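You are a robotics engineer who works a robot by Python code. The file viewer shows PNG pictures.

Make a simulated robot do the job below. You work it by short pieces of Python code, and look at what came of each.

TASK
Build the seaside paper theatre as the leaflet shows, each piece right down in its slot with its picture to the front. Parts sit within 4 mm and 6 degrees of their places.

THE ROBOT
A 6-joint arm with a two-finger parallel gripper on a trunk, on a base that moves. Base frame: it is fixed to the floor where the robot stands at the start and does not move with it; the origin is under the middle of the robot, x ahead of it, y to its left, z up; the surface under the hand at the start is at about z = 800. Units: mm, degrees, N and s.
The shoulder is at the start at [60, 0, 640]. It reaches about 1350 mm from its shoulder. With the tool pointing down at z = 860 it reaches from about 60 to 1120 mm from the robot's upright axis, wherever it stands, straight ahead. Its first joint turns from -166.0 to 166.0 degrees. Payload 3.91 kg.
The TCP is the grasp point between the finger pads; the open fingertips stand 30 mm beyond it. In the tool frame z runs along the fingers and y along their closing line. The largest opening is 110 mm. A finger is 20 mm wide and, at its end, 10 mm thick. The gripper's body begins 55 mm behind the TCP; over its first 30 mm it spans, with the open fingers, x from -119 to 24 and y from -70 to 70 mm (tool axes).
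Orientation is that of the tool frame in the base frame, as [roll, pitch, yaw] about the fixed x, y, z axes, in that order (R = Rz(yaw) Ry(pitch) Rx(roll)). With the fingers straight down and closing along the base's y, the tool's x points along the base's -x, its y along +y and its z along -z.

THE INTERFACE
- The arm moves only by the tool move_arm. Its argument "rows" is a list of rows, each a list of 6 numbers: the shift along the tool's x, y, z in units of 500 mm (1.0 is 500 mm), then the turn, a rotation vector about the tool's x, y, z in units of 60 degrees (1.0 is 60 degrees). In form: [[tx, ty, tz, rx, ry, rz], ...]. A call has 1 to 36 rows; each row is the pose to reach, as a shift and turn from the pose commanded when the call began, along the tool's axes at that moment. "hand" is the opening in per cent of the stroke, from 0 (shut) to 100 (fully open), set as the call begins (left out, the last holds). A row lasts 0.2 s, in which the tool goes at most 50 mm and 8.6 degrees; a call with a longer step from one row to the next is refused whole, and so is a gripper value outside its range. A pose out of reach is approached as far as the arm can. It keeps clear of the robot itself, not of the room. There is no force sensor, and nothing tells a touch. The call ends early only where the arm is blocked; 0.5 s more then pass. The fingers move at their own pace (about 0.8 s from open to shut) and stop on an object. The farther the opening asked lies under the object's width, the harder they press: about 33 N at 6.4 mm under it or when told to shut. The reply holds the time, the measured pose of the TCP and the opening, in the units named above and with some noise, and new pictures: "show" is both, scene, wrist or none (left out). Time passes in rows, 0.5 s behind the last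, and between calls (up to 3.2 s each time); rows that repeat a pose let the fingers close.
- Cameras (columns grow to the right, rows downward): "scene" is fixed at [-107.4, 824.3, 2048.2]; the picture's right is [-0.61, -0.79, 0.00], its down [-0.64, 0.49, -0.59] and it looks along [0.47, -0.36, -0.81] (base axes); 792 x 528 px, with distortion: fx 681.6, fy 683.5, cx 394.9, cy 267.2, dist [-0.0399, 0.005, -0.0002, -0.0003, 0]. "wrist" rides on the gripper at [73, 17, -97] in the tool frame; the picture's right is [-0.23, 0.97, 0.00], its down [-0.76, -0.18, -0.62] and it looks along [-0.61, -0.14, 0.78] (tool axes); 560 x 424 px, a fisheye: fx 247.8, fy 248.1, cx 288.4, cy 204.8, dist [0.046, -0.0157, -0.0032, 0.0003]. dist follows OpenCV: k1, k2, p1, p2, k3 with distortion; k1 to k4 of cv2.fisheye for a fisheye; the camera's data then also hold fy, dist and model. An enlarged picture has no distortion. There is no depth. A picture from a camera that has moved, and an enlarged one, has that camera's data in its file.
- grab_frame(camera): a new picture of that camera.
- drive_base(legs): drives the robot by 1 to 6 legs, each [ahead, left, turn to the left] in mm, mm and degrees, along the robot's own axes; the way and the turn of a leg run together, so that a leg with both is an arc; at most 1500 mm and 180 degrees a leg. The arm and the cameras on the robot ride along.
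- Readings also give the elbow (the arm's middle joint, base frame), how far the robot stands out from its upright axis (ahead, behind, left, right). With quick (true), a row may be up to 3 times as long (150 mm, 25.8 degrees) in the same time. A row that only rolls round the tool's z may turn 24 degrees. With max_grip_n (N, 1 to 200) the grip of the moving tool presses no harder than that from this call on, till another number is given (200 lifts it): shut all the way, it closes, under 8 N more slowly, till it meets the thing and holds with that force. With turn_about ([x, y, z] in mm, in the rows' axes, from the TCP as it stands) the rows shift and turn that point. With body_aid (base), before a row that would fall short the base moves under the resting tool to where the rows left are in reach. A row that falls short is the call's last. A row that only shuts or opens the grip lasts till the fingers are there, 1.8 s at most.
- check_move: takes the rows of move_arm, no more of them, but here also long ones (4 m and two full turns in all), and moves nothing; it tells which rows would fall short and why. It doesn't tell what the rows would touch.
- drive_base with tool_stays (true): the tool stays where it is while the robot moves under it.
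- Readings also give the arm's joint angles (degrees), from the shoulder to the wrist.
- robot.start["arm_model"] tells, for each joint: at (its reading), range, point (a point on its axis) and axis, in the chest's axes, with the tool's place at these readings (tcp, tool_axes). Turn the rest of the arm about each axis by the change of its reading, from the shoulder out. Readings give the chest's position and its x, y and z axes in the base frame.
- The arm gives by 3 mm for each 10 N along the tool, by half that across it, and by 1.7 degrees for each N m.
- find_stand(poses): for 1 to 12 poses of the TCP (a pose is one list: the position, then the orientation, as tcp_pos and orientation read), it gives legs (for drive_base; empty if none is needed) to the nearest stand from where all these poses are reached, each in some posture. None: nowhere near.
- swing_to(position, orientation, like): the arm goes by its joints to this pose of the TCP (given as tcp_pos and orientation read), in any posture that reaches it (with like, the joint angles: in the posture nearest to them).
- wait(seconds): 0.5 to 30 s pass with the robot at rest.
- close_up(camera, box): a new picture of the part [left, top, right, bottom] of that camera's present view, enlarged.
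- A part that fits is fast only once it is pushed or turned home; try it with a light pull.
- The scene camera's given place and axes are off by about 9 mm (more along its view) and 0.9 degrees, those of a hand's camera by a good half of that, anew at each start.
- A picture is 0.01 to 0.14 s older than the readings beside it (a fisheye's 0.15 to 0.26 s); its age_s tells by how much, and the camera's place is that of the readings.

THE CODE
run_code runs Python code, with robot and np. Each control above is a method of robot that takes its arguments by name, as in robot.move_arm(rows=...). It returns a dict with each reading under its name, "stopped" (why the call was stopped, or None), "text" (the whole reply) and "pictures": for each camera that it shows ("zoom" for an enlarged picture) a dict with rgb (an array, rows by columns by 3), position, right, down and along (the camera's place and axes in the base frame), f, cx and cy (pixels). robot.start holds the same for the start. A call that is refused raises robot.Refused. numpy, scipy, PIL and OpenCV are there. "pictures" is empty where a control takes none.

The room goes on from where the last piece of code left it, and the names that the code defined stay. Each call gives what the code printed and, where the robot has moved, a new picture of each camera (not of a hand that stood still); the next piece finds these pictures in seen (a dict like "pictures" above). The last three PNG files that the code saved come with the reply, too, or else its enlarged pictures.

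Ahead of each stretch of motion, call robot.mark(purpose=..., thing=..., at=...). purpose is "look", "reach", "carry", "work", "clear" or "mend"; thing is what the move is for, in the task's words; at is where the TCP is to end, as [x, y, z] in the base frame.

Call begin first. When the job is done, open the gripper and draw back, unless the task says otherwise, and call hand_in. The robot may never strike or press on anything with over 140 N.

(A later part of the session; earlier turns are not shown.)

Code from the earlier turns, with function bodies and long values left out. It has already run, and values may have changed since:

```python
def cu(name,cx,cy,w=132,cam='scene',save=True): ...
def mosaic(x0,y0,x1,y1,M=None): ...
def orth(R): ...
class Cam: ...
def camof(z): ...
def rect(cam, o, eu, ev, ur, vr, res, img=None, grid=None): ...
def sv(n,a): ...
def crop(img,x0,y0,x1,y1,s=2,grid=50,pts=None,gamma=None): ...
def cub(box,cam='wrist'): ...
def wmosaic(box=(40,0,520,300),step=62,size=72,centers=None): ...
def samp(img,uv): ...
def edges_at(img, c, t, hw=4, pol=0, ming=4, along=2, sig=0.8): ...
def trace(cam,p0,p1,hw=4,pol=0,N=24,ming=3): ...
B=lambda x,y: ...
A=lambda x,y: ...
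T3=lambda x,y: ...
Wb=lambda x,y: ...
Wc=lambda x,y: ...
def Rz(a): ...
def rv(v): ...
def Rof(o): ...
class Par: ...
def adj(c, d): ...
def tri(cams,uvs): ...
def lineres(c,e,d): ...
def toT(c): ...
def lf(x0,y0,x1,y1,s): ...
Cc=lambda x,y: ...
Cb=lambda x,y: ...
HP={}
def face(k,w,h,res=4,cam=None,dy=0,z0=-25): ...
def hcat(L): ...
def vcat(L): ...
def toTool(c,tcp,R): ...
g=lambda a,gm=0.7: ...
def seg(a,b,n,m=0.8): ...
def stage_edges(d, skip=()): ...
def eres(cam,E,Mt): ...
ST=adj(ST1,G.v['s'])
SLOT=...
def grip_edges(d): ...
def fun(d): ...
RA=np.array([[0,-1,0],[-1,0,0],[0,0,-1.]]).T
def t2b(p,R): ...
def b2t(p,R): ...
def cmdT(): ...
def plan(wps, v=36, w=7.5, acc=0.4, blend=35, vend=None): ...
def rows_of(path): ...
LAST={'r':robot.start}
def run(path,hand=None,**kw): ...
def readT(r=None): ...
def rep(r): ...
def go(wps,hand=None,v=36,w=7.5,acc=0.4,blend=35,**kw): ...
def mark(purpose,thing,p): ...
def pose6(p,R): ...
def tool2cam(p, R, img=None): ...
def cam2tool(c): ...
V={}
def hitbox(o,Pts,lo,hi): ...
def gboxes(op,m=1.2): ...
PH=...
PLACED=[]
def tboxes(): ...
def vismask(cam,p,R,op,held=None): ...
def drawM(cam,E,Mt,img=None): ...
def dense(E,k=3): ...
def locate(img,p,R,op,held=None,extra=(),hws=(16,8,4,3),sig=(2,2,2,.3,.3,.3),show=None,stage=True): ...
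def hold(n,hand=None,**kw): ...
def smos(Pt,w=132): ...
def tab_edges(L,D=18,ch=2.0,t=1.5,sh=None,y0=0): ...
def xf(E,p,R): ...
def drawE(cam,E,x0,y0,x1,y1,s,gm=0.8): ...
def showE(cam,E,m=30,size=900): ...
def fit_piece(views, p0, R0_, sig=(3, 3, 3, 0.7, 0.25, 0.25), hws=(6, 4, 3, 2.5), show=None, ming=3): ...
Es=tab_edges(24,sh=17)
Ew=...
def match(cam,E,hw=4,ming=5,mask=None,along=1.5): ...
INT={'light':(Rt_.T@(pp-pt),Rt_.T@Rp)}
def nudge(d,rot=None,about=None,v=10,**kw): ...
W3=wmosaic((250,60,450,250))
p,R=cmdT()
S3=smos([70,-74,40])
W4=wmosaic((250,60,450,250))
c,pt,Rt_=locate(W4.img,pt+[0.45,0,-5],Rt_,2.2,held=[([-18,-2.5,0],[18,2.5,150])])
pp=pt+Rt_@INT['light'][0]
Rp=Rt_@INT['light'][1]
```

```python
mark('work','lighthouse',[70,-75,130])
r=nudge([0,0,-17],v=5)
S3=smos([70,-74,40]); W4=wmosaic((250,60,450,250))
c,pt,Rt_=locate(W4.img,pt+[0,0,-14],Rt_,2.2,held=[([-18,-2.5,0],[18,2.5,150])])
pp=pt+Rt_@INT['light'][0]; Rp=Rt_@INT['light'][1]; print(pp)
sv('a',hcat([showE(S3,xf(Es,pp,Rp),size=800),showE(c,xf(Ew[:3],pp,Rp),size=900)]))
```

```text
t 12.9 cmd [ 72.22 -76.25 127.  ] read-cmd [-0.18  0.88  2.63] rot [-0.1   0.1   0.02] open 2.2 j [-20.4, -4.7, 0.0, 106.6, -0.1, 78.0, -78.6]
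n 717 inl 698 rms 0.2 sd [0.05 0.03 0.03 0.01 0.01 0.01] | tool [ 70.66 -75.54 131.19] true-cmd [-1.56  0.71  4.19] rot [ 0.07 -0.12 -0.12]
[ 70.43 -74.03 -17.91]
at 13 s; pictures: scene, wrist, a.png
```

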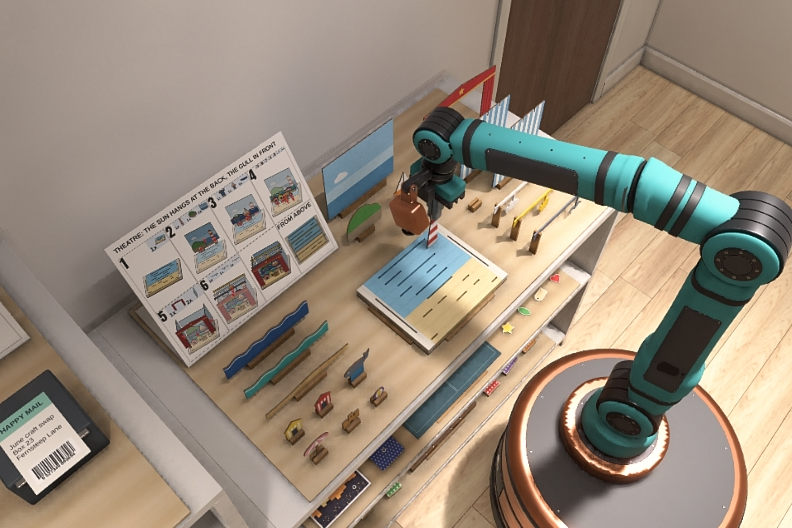

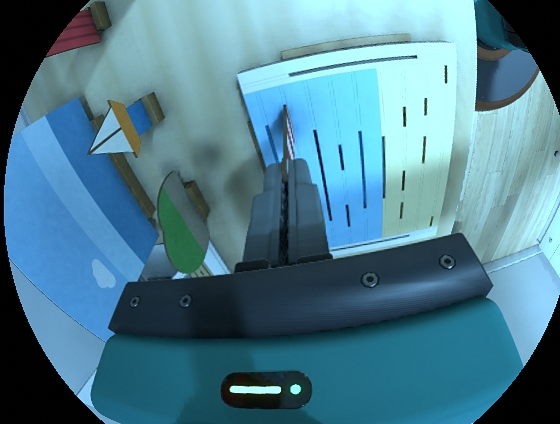

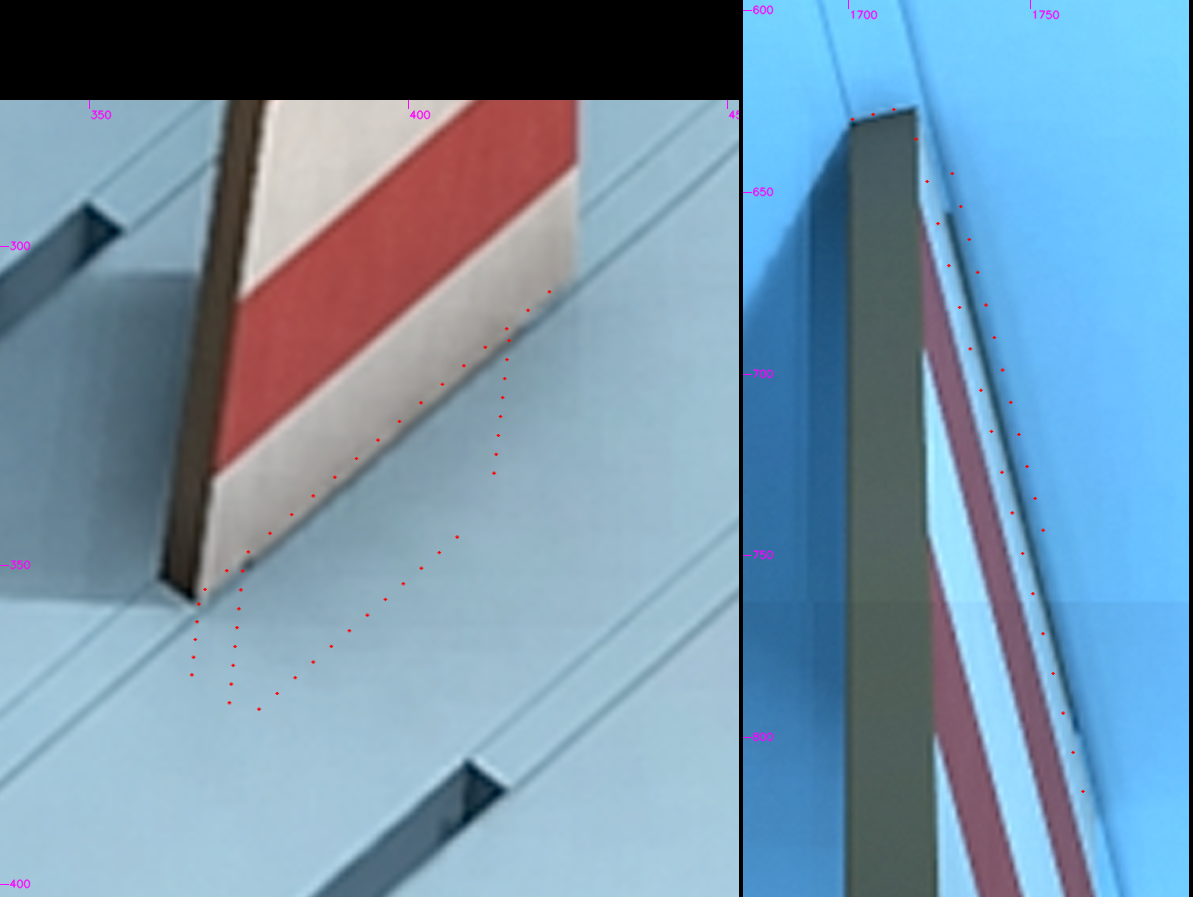

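```python
r=nudge([0,0,4.3],v=4)
S3=smos([70,-74,40]); W4=wmosaic((250,60,450,250))
c,pt,Rt_=locate(W4.img,pt,Rt_,2.2,held=[([-18,-2.5,0],[18,2.5,150])])
pp=pt+Rt_@INT['light'][0]; Rp=Rt_@INT['light'][1]; print(pp)
sv('a',hcat([showE(S3,xf(Es,pp,Rp),size=800),showE(c,xf(Ew[:3],pp,Rp),size=900)]))
```

```text
t 13.6 cmd [ 72.22 -76.25 131.3 ] read-cmd [ 0.28  0.61 -1.37] rot [-0.    0.2   0.02] open 2.2 j [-20.3, -4.7, 0.0, 106.5, 0.0, 78.2, -78.7]
n 710 inl 696 rms 0.2 sd [0.05 0.03 0.03 0.01 0.01 0.01] | tool [ 70.56 -75.39 131.24] true-cmd [-1.66  0.86 -0.06] rot [ 0.   -0.09 -0.11]
[ 70.26 -74.07 -17.85]
at 14 s; pictures: scene, wrist, a.png
```

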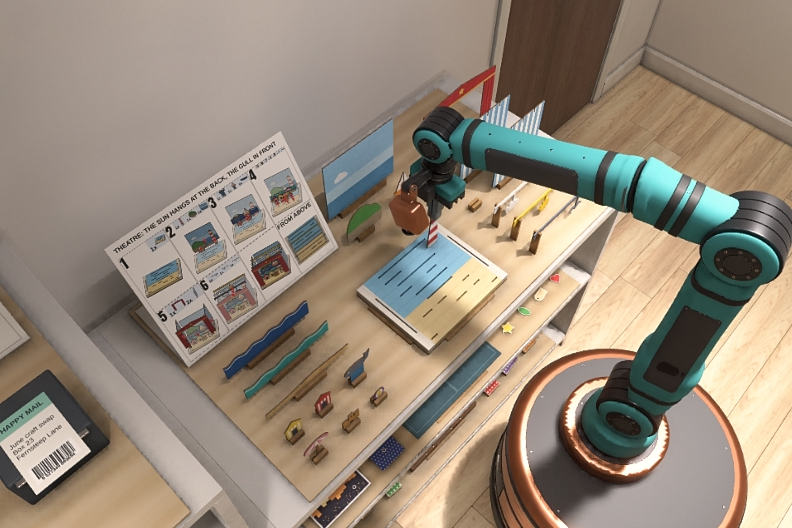

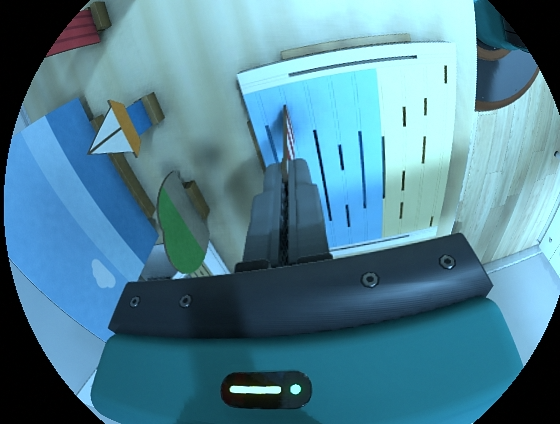

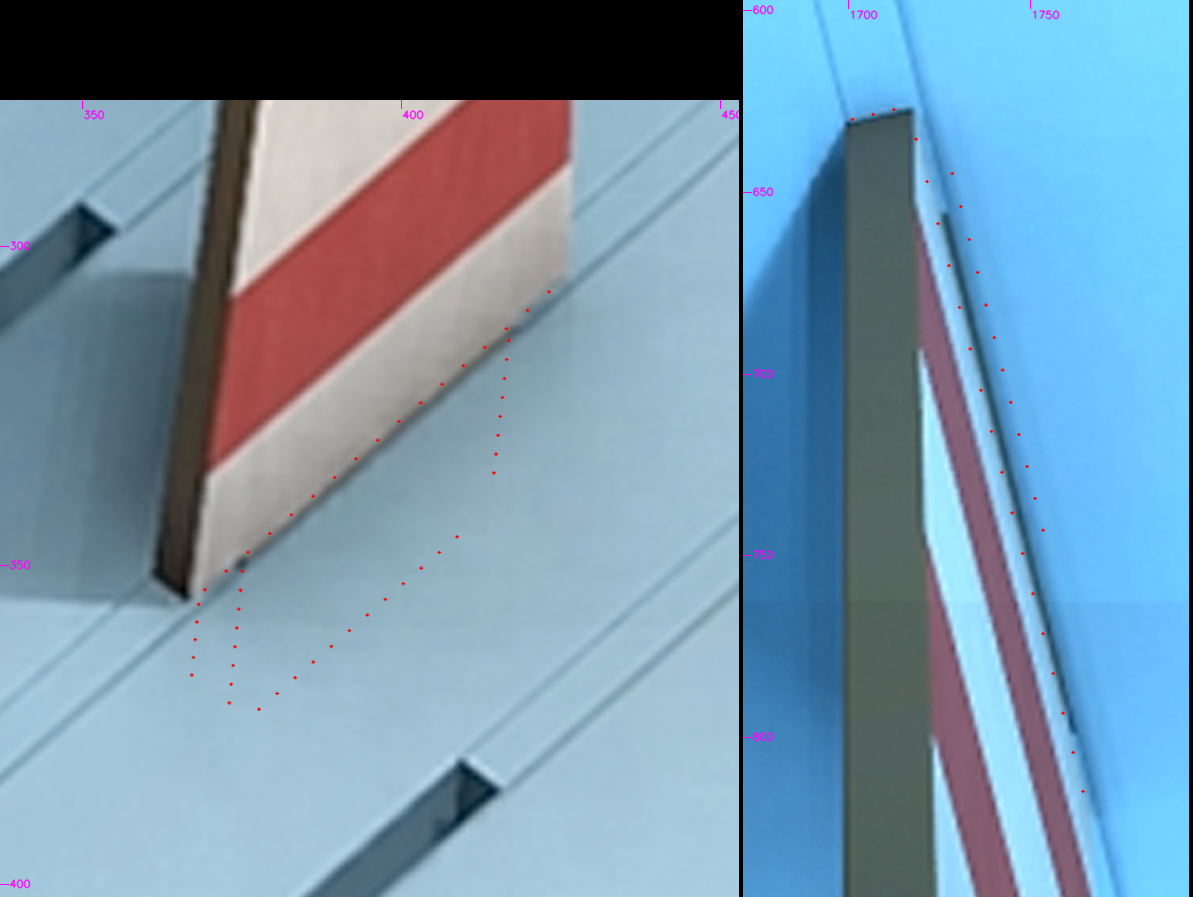

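```python
r=nudge([0,0,0.9],v=4)
W4=wmosaic((250,60,450,250))
c,pt,Rt_=locate(W4.img,pt,Rt_,2.2,held=[([-18,-2.5,0],[18,2.5,150])])
pp=pt+Rt_@INT['light'][0]; Rp=Rt_@INT['light'][1]; print(pp)
```

```text
t 14.2 cmd [ 72.22 -76.25 132.2 ] read-cmd [-0.08  0.87 -1.87] rot [-0.1   0.1   0.02] open 2.2 j [-20.4, -4.8, 0.0, 106.4, -0.1, 78.2, -78.6]
n 706 inl 690 rms 0.2 sd [0.05 0.03 0.03 0.01 0.01 0.01] | tool [ 70.5  -75.41 131.87] true-cmd [-1.72  0.84 -0.33] rot [ 0.01 -0.13 -0.12]
[ 70.28 -74.06 -17.23]
at 14 s; pictures: scene, wrist, 246_zoom.png, 247_zoom.png, 248_zoom.png
```

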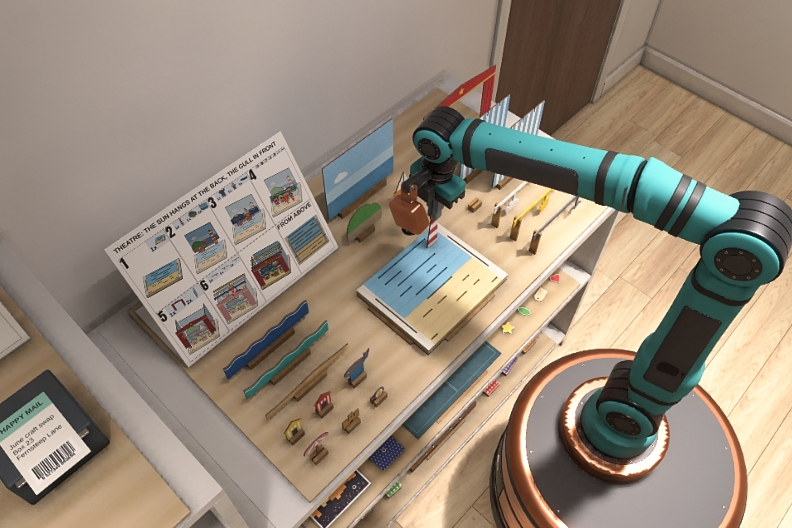

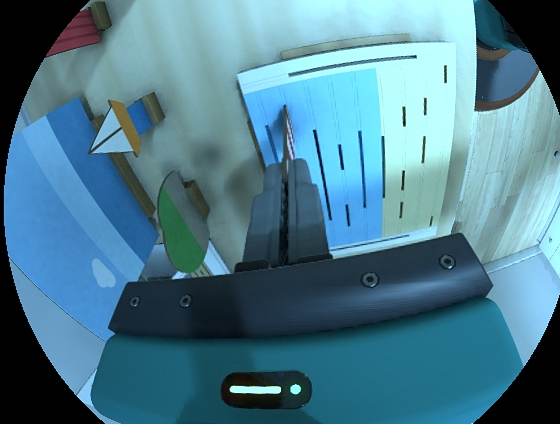

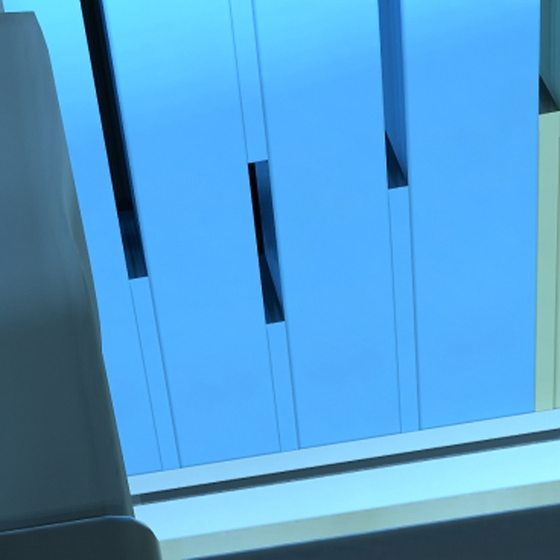

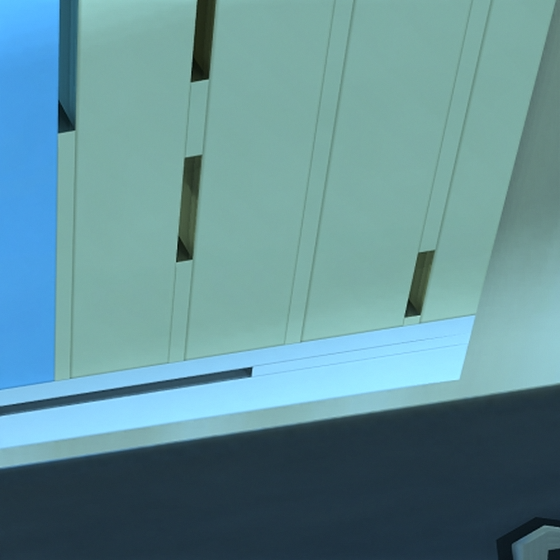

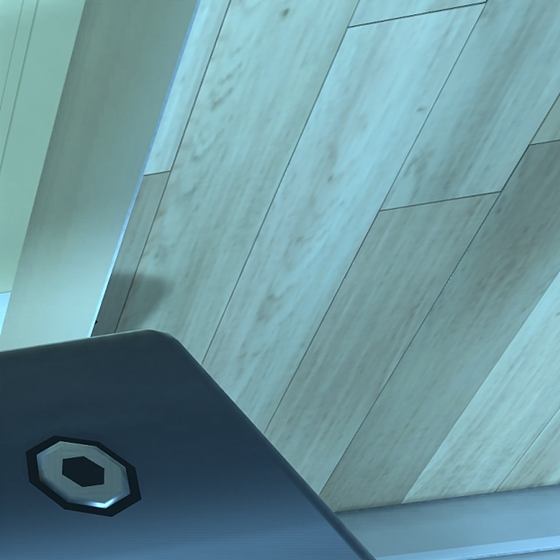

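```python
S5=smos([70,-74,40])
f=lambda s:g(rect(s,[68.5,-74,0],[0,-1,0],[0,0,1],(-25,25),(-8,50),13,grid=2))
sv('a',hcat([f(S3),f(S5)]))
El=[('st%d'%z,)+seg([-1.5,-10,18+z],[-1.5,10,18+z],12)+(None,) for z in (12,28,46,62)]
for s in (S3,S5):
    E=xf(El,np.array([70,-74,-18.]),np.eye(3)); M=match(s,E,3,3); print([round(float(np.mean(eres(s,E,[m]))),2) for m in M])
print(np.diff(S5.proj(np.array([[68.5,-74,20],[68.5,-74,21.]])),axis=0))
```

```text
[-0.76, -1.09, -1.06, -1.43]
[-1.53, -1.83, -1.78, -2.11]
[[ 0.14 -1.62]]
at 14 s; pictures: a.png
```

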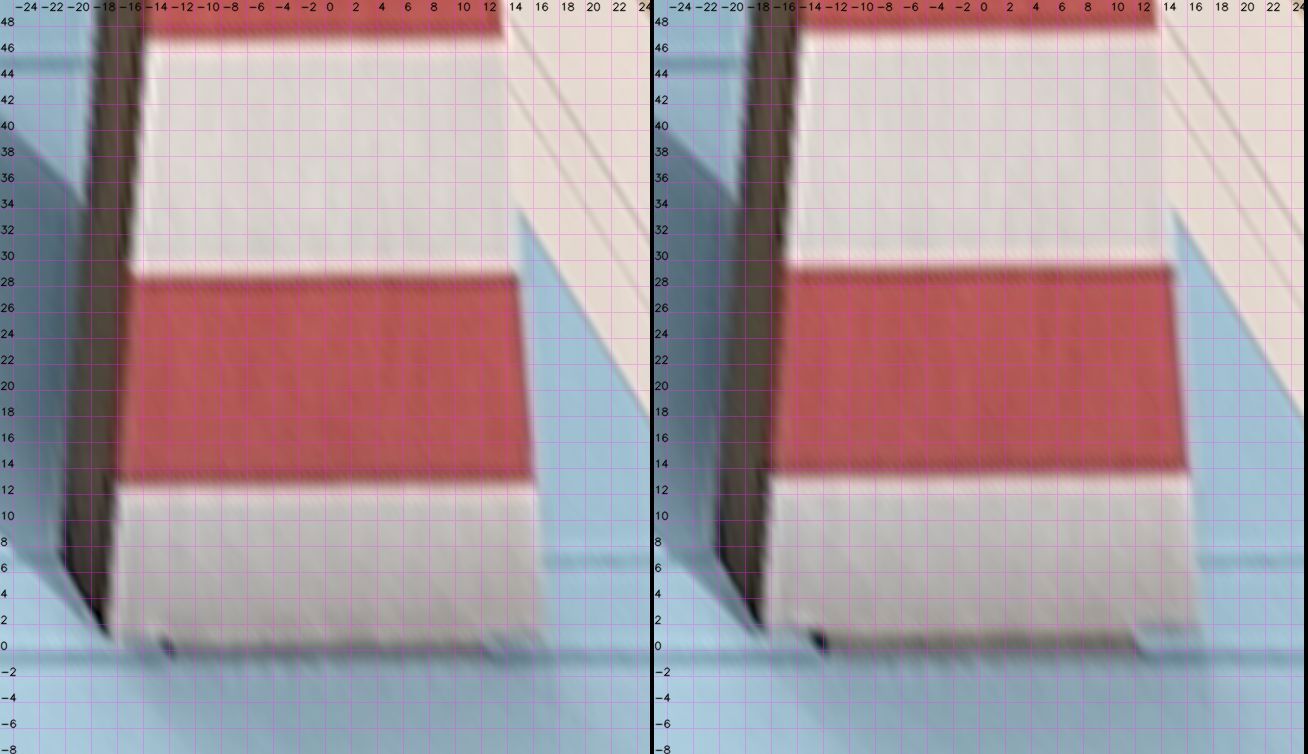

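```python
def look(guess=None,op=2.2,held=None,box=(250,60,450,250),**kw):
    global c,pt,Rt_,Wn
    Wn=wmosaic(box); pc,Rc=cmdT()
    if guess is None: guess=(pc+ERR[0],ERR[1]@Rc)
    c,pt,Rt_=locate(Wn.img,guess[0],guess[1],op,held=held,**kw); ERR[0]=pt-pc; ERR[1]=Rt_@Rc.T
    HIST.append((LAST['r']['clock'],pc,Rc,pt,Rt_,LAST['r']['joint angles']))
    return c
ERR=[pt-cmdT()[0],Rt_@cmdT()[1].T]; HIST=[]
mark('mend','lighthouse',[70,-75,130])
r=nudge([0,0,14],v=7)
HL=[([-18,-2.5,0],[18,2.5,150])]
look(held=HL); print(pt+Rt_@INT['light'][0])
r=go([(np.array([72.0,-76.25,122.5]),RA,6)])
look(guess=(np.array([70.6,-75.5,131]),Rt_),held=HL); print(pt+Rt_@INT['light'][0])
S6=smos([70,-74,40]); E=xf(El,np.array([70,-74,-18.]),np.eye(3)); M=match(S6,E,3,3); print([round(float(np.mean(eres(S6,E,[m]))),2) for m in M]); sv('a',f(S6))
```

```text
t 15.1 cmd [ 72.22 -76.25 146.2 ] read-cmd [ 0.22 -1.1  -0.97] rot [-0.    0.2   0.02] open 2.2 j [-20.3, -4.8, 0.0, 105.1, 0.0, 79.7, -78.7]
n 738 inl 698 rms 0.21 sd [0.05 0.03 0.03 0.01 0.01 0.01] | tool [ 70.42 -75.53 144.85] true-cmd [-1.8   0.72 -1.35] rot [ 0.04 -0.14 -0.12]
[ 70.24 -74.1   -4.24]
t 16.6 cmd [ 72.   -76.25 122.5 ] read-cmd [ 0.08 -0.13  7.63] rot [-0.    0.1   0.02] open 2.2 j [-20.3, -4.6, 0.0, 106.5, 0.0, 78.0, -78.7]
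n 709 inl 694 rms 0.19 sd [0.05 0.03 0.03 0.01 0.01 0.01] | tool [ 69.95 -75.4  131.09] true-cmd [-2.05  0.85  8.59] rot [ 0.05 -0.31 -0.1 ]
[ 70.2  -73.96 -18.  ]
[-0.12, -0.36, -0.25, -0.52]
at 17 s; pictures: scene, wrist, a.png
```

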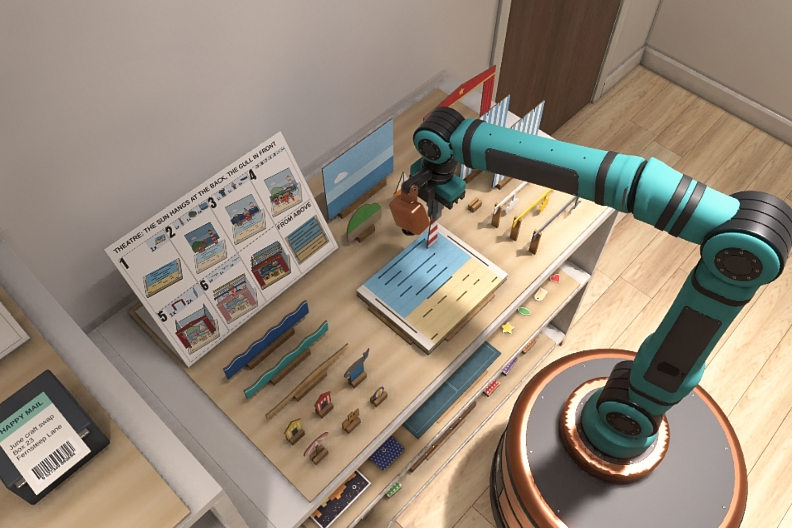

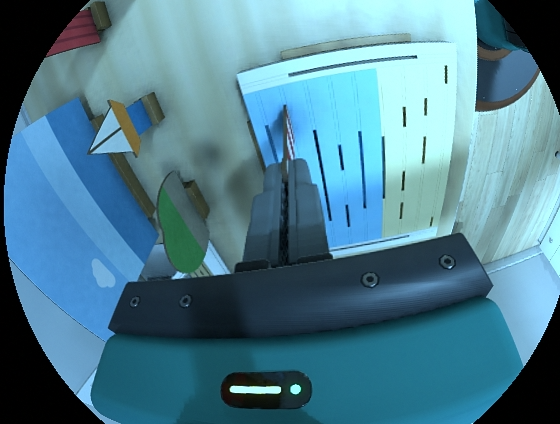

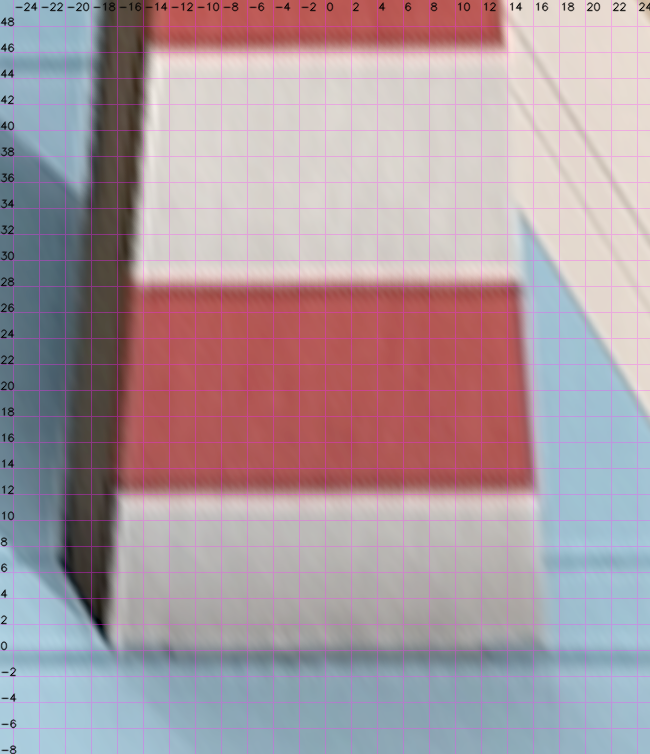

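```python
mark('work','lighthouse',[70,-75,132])
r=go([(np.array([72.0,-76.25,133.5]),RA,4)])
look(guess=(np.array([70.3,-75.5,131.5]),Rt_),held=HL); print(pt+Rt_@INT['light'][0])
S6=smos([70,-74,40]); E=xf(El,np.array([70,-74,-18.]),np.eye(3)); M=match(S6,E,3,3); print([round(float(np.mean(eres(S6,E,[m]))),2) for m in M]); sv('a',f(S6))
```

```text
t 18.1 cmd [ 72.   -76.25 133.5 ] read-cmd [-0.3  -1.29  0.13] rot [-0.    0.1   0.02] open 2.2 j [-20.3, -4.8, 0.0, 106.3, 0.0, 78.3, -78.7]
n 703 inl 690 rms 0.19 sd [0.05 0.03 0.03 0.01 0.01 0.01] | tool [ 70.25 -74.85 133.91] true-cmd [-1.75  1.4   0.41] rot [-0.09 -0.21 -0.1 ]
[ 70.25 -73.77 -15.19]
[]
at 18 s; pictures: scene, wrist, a.png
```

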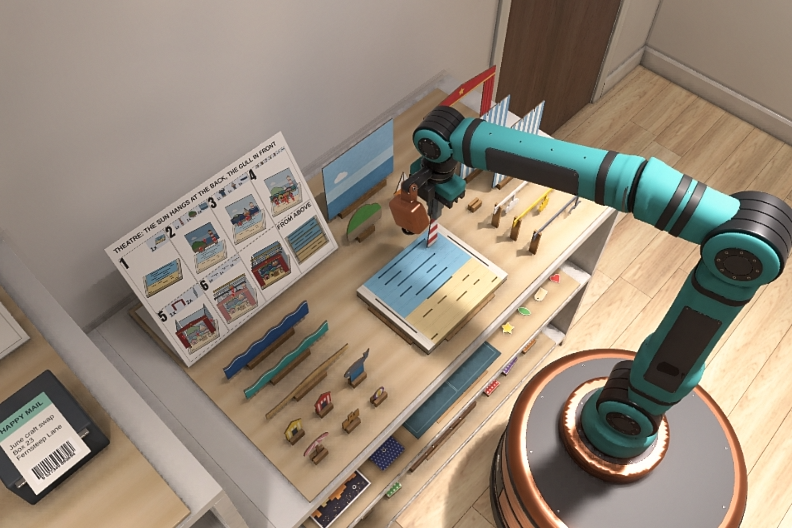

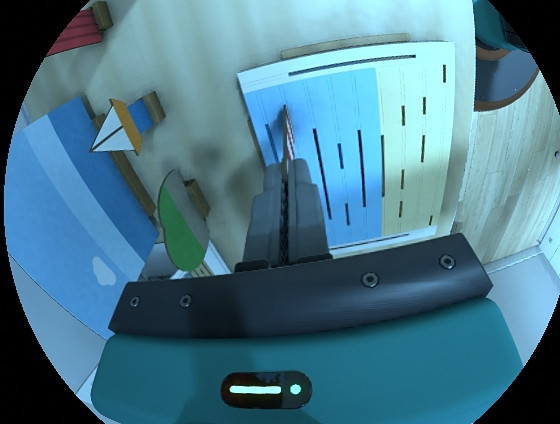

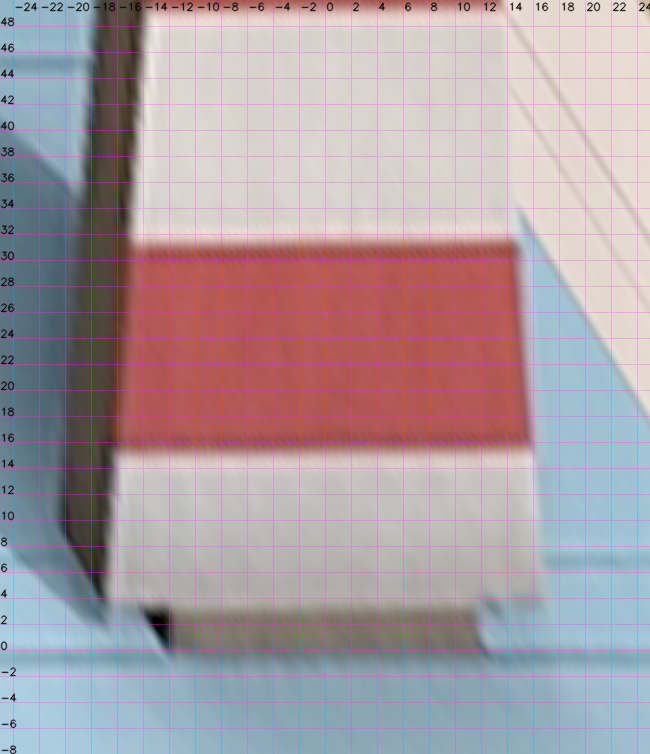

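```python
mark('mend','lighthouse',[70,-75,131])
r=run(plan([(np.array([72.0,-76.25,145.5]),RA,7)]))
r=go([(np.array([72.0,-76.25,124.0]),RA,6)])
mark('work','lighthouse',[70,-75,134])
p,R=cmdT()
r=run([(np.array([72.0,-76.25,z]),R) for z in (127,129,130,130,130.5,132,133.5,135)],max_grip_n=1)
look(guess=(np.array([70.3,-75.5,134.5]),Rt_),held=HL); print(pt+Rt_@INT['light'][0])
S6=smos([70,-74,40]); E=xf(El,np.array([70,-74,-18.]),np.eye(3)); M=match(S6,E,3,3); print([round(float(np.mean(eres(S6,E,[m]))),2) for m in M]); sv('a',f(S6))
```

```text
t 19.1 cmd [ 72.   -76.25 145.5 ] read-cmd [0.23 0.15 0.03] rot [-0.1   0.1   0.02] open 2.2 j [-20.4, -4.9, 0.0, 105.2, -0.1, 79.6, -78.6]
t 20.4 cmd [ 72.   -76.25 124.  ] read-cmd [0.21 0.66 5.63] rot [ 0.   -0.    0.02] open 2.2 j [-20.3, -4.7, 0.0, 106.6, 0.0, 77.9, -78.7]
t 22.4 cmd [ 72.   -76.25 135.  ] read-cmd [-0.47 -0.45  0.63] rot [-0.    0.2   0.02] open 2.6 j [-20.3, -4.8, 0.0, 106.1, 0.0, 78.6, -78.7]
n 712 inl 682 rms 0.21 sd [0.05 0.03 0.03 0.01 0.01 0.01] | tool [ 70.33 -75.49 134.91] true-cmd [-1.67  0.76 -0.09] rot [ 0.01 -0.11 -0.11]
[ 70.08 -74.13 -14.19]
[1.55]
at 22 s; pictures: scene, wrist, a.png
```

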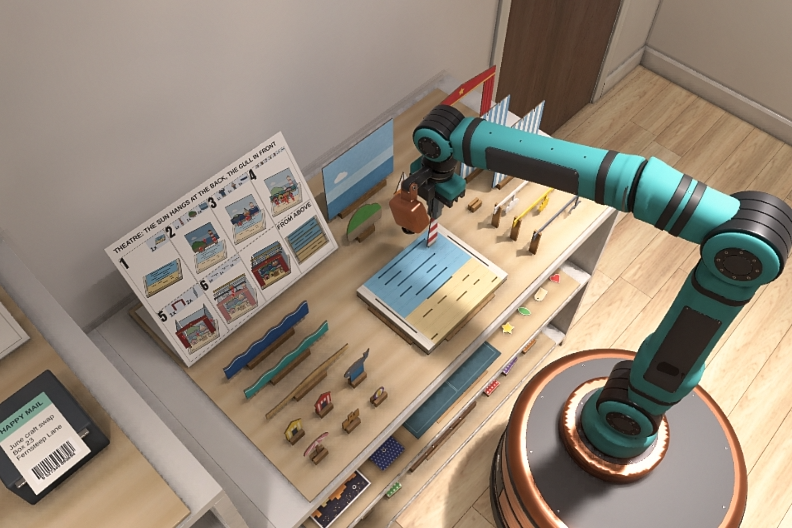

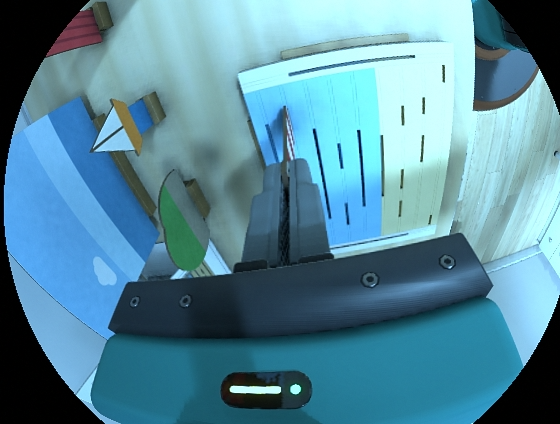

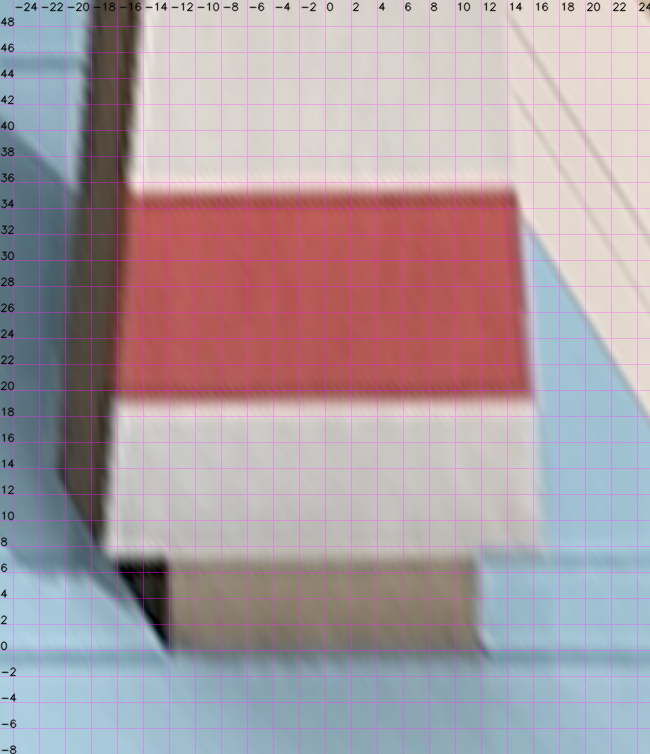

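```python
r=run([(np.array([72.0,-76.25,z]),RA) for z in (134.5,132,129,126.5,125)],max_grip_n=200)
S6=smos([70,-74,40]); E=xf(El,np.array([70,-74,-18.]),np.eye(3)); M=match(S6,E,3,3); print([round(float(np.mean(eres(S6,E,[m]))),2) for m in M]); sv('a',f(S6))
lb=ST.hit(np.array([T3(376,734),T3(677,496)]),-22); print('leaflet bottom',lb)
print('top',ST.hit(np.array(T3(205,497)),lb[0,1],1),ST.hit(np.array(T3(561,262)),lb[1,1],1))
```

```text
t 23.7 cmd [ 72.   -76.25 125.  ] read-cmd [-0.56  0.27  2.83] rot [-0.1   0.1   0.02] open 1.9 j [-20.4, -4.7, 0.0, 106.8, -0.2, 77.8, -78.5]
[-0.1, -0.26, -0.07, -0.27]
leaflet bottom [[227.54 488.42 -22.  ]
 [225.78  69.14 -22.  ]]
top [375.53 488.42 243.  ] [374.98  69.14 241.57]
at 24 s; pictures: scene, wrist, a.png
```

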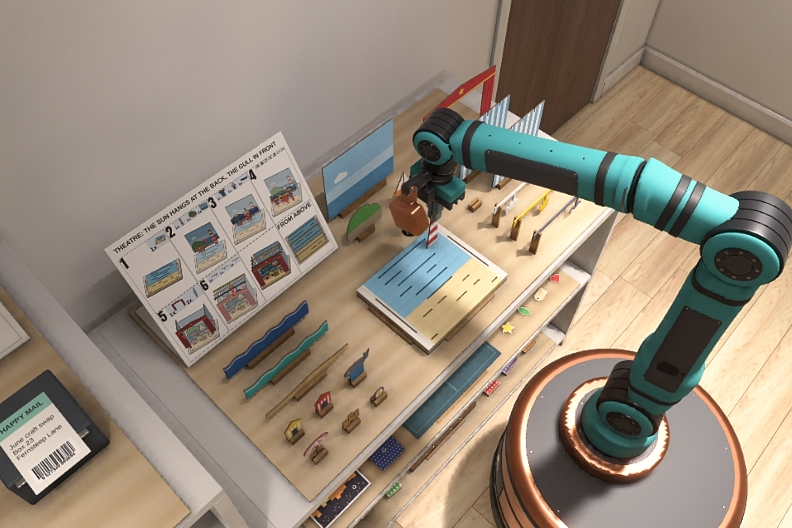

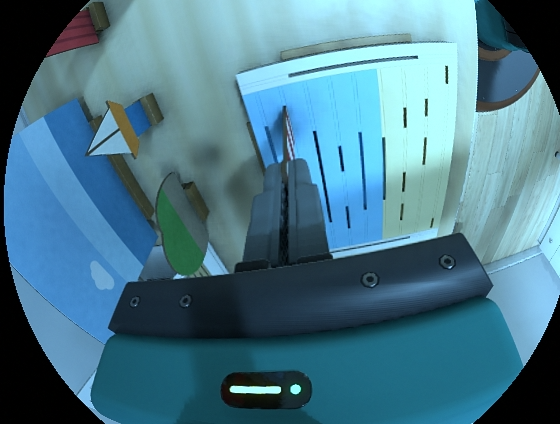

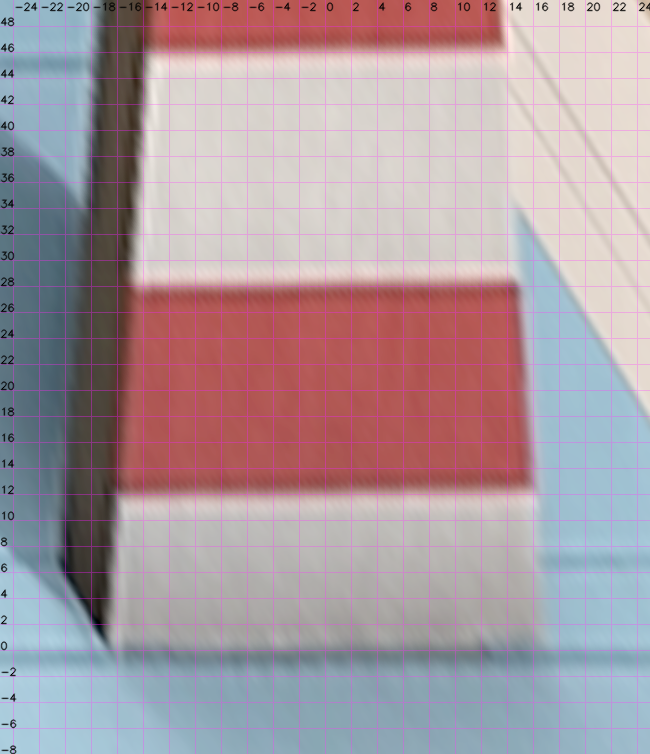

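```python
def errX(p): return np.array([-1.8-0.0105*(p[1]+74),1.0+0.0105*(p[0]-70),1.2])
mark('clear','lighthouse',[72,-76,170])
r=hold(1,14); PLACED.append('light')
tgt=np.array([210,3,88.]); tc=tgt-errX(tgt); mark('reach','island',tc)
r=go([([72,-76.25,185],RA,25,18),([tc[0],tc[1],160],RA,36,30),(tc,RA,18)])
def holder_edges(k,L):
    x,y=HP[k]; E=[]; h=L/2; n=int(np.clip(L/4,6,25))
    E.append(('hf',)+seg([x-8.7,y-h,-4],[x-8.7,y+h,-4],n,2)+(None,)); E.append(('hb',)+seg([x+8.7,y-h,-4],[x+8.7,y+h,-4],n,2)+(None,))
    for s in (1,-1): E.append(('he',)+seg([x+s*2,y-h,-22],[x+s*8.7,y-h,-22],3,1.2)+(None,)); E.append(('het',)+seg([x+s*2,y-h,-4],[x+s*8.7,y-h,-4],3,1.2)+(None,))
    E.append(('hl',)+seg([x-2,y+h,-4],[x-8.7,y+h,-4],3,1.2)+(None,))
    return E
Wn=wmosaic((240,60,440,220))
c=tool2cam(tgt,ERR[1]@RA,Wn.img); sv('a',showE(c,holder_edges('island',50),m=250,size=1000))
```

```text
t 24.5 cmd [ 72.   -76.25 125.  ] read-cmd [-0.15  0.31 -1.97] rot [-0.2   0.1   0.02] open 16.3 j [-20.4, -4.7, 0.0, 107.1, -0.2, 77.5, -78.5]
t 28.2 cmd [212.61   0.53  86.8 ] read-cmd [ 0.43  0.84 -0.27] rot [-0.2   0.1   0.02] open 16.3 j [-24.3, 10.5, 0.0, 93.7, -0.2, 75.7, -74.6]
at 28 s; pictures: scene, wrist, a.png
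```

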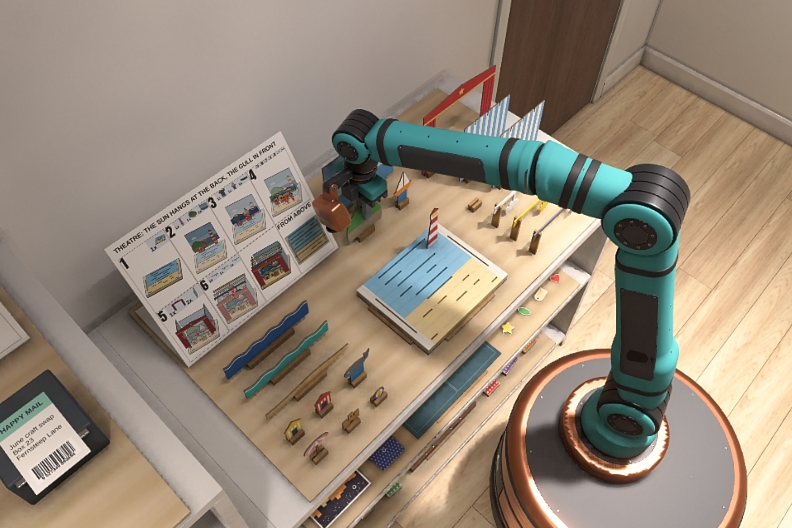

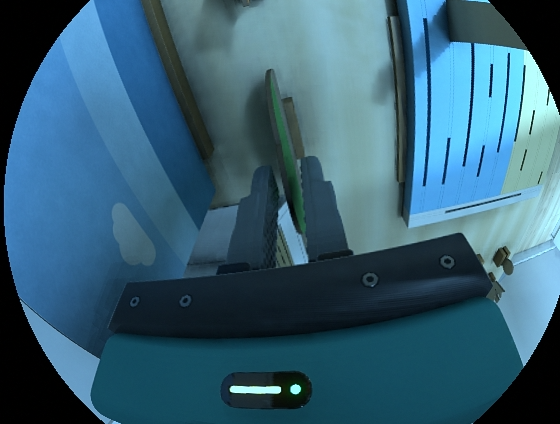

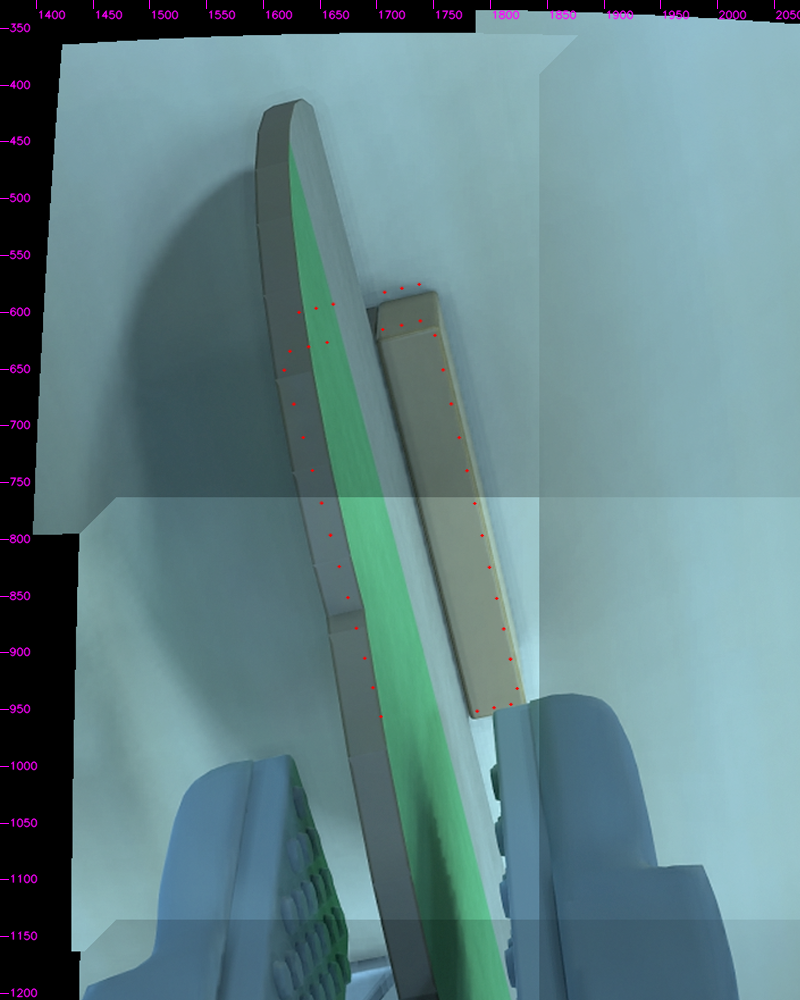

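```python
look(guess=(tgt+[0.3,-1,0],ERR[1]@RA),op=16.3,box=(380,40,520,230),show='a')
print(c.hit(np.array([[1703,623],[1758,613]]),-4))
```

```text
n 663 inl 622 rms 0.36 sd [0.02 0.05 0.04 0.01 0.01 0.01] | tool [210.44   2.61  87.2 ] true-cmd [-2.17  2.08  0.4 ] rot [-0.17 -0.13 -0.13]
[[207.66 -24.98  -4.  ]
 [200.61 -24.68  -4.  ]]
at 28 s; pictures: a.png
```

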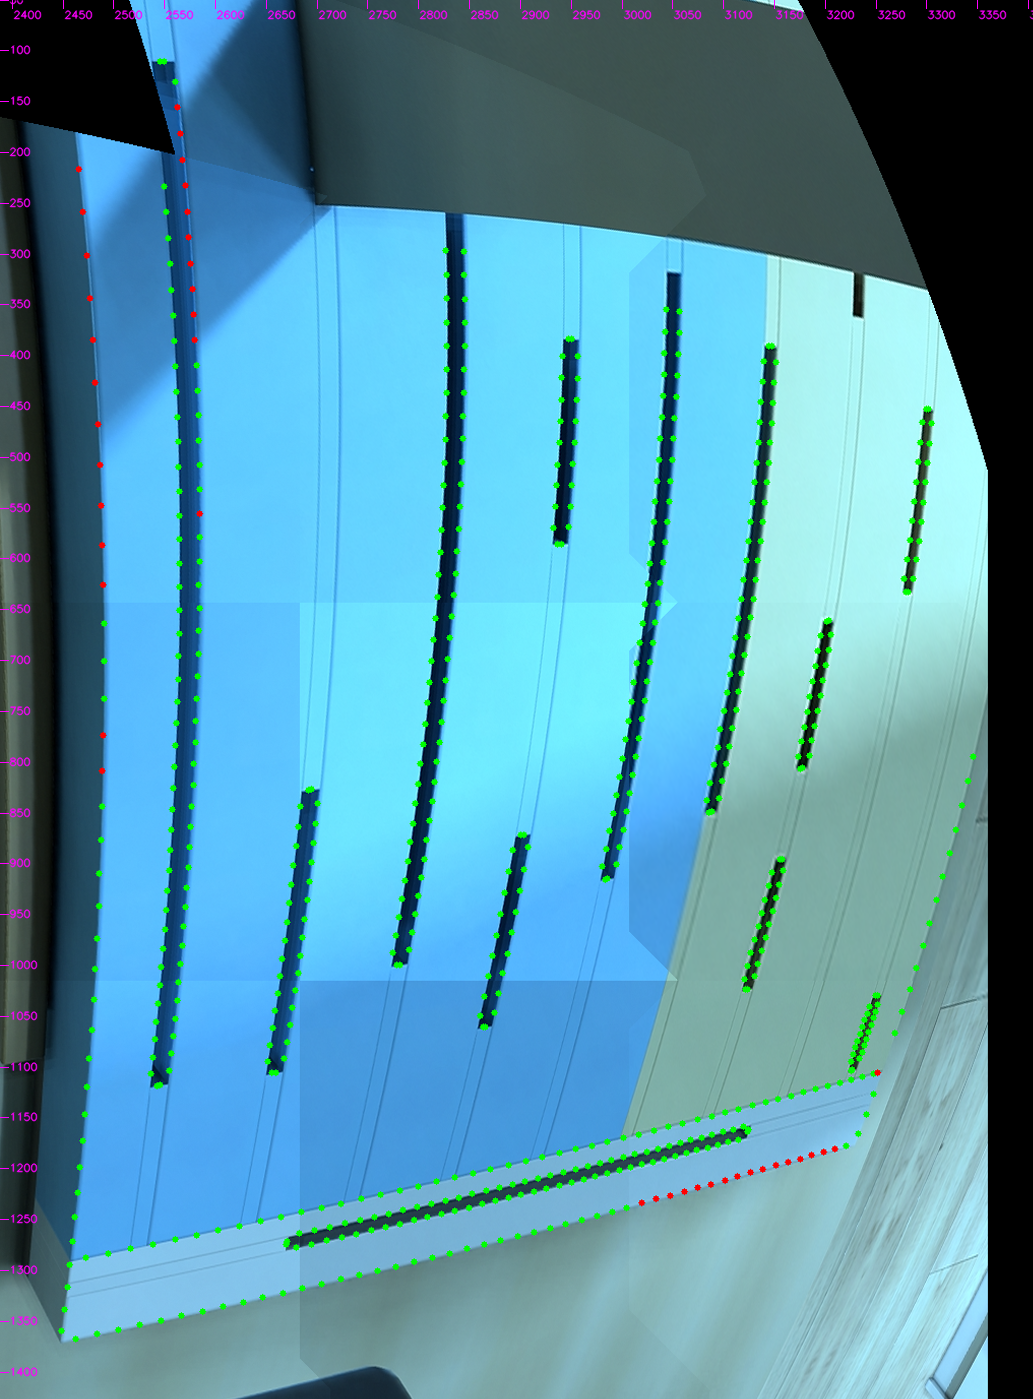

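```python
def grip(k):
    r=hold(1,0)
    p0=np.array([HP[k][0],HP[k][1],-22.]); INT[k]=(Rt_.T@(p0-pt)*[1,0,1]+[0,0.5,0],RA.T.copy()); print('in tool',INT[k][0])
    return r
grip('island')
p,R=cmdT(); tgt=np.array([69.6,52+2.6,109.2+5]); tc=tgt-errX(tgt)-[0.3,0,0]; mark('carry','island',tc-[0,0,22])
r=go([(p+[0,0,48],RA,20,18),([tc[0],tc[1],135],RA,36,15),(tc,RA,9)])
def heldbox(k):
    w,h=PH[k]; o=INT[k][0]; return [([o[0]-w-1,-3,o[2]-18-h-1],[o[0]+w+1,3,o[2]-17]),([o[0]-SLOT[k][2]/2-1,-3,o[2]-18],[o[0]+SLOT[k][2]/2+1,3,o[2]+0.5])]
look(guess=(tgt,ERR[1]@RA),held=heldbox('island'),box=(230,45,470,250))
Sn=smos([70,52,20]); k='island'
pp=pt+Rt_@INT[k][0]; Rp=Rt_@INT[k][1]; Es=tab_edges(50,sh=50)
sv('a',hcat([showE(Sn,xf(Es,pp,Rp),size=1000),showE(c,xf(Es,pp,Rp),size=1200)]))
```

```text
t 28.8 cmd [212.61   0.53  86.8 ] read-cmd [ 0.37  0.45 -0.07] rot [-0.2   0.3  -0.08] open 1.8 j [-24.3, 10.6, 0.0, 93.6, -0.2, 75.9, -74.6]
in tool [  2.28   0.5  109.21]
t 31.5 cmd [ 72.45  53.6  113.  ] read-cmd [-0.32 -0.21 -0.47] rot [-0.3   0.2   0.02] open 1.8 j [-33.0, -0.6, 0.0, 104.1, -0.2, 76.6, -65.9]
n 434 inl 434 rms 0.3 sd [0.04 0.06 0.04 0.01 0.01 0.01] | tool [ 70.3   54.54 114.85] true-cmd [-2.15  0.93  1.85] rot [-0.19 -0.05 -0.12]
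at 31 s; pictures: scene, wrist, a.png
```

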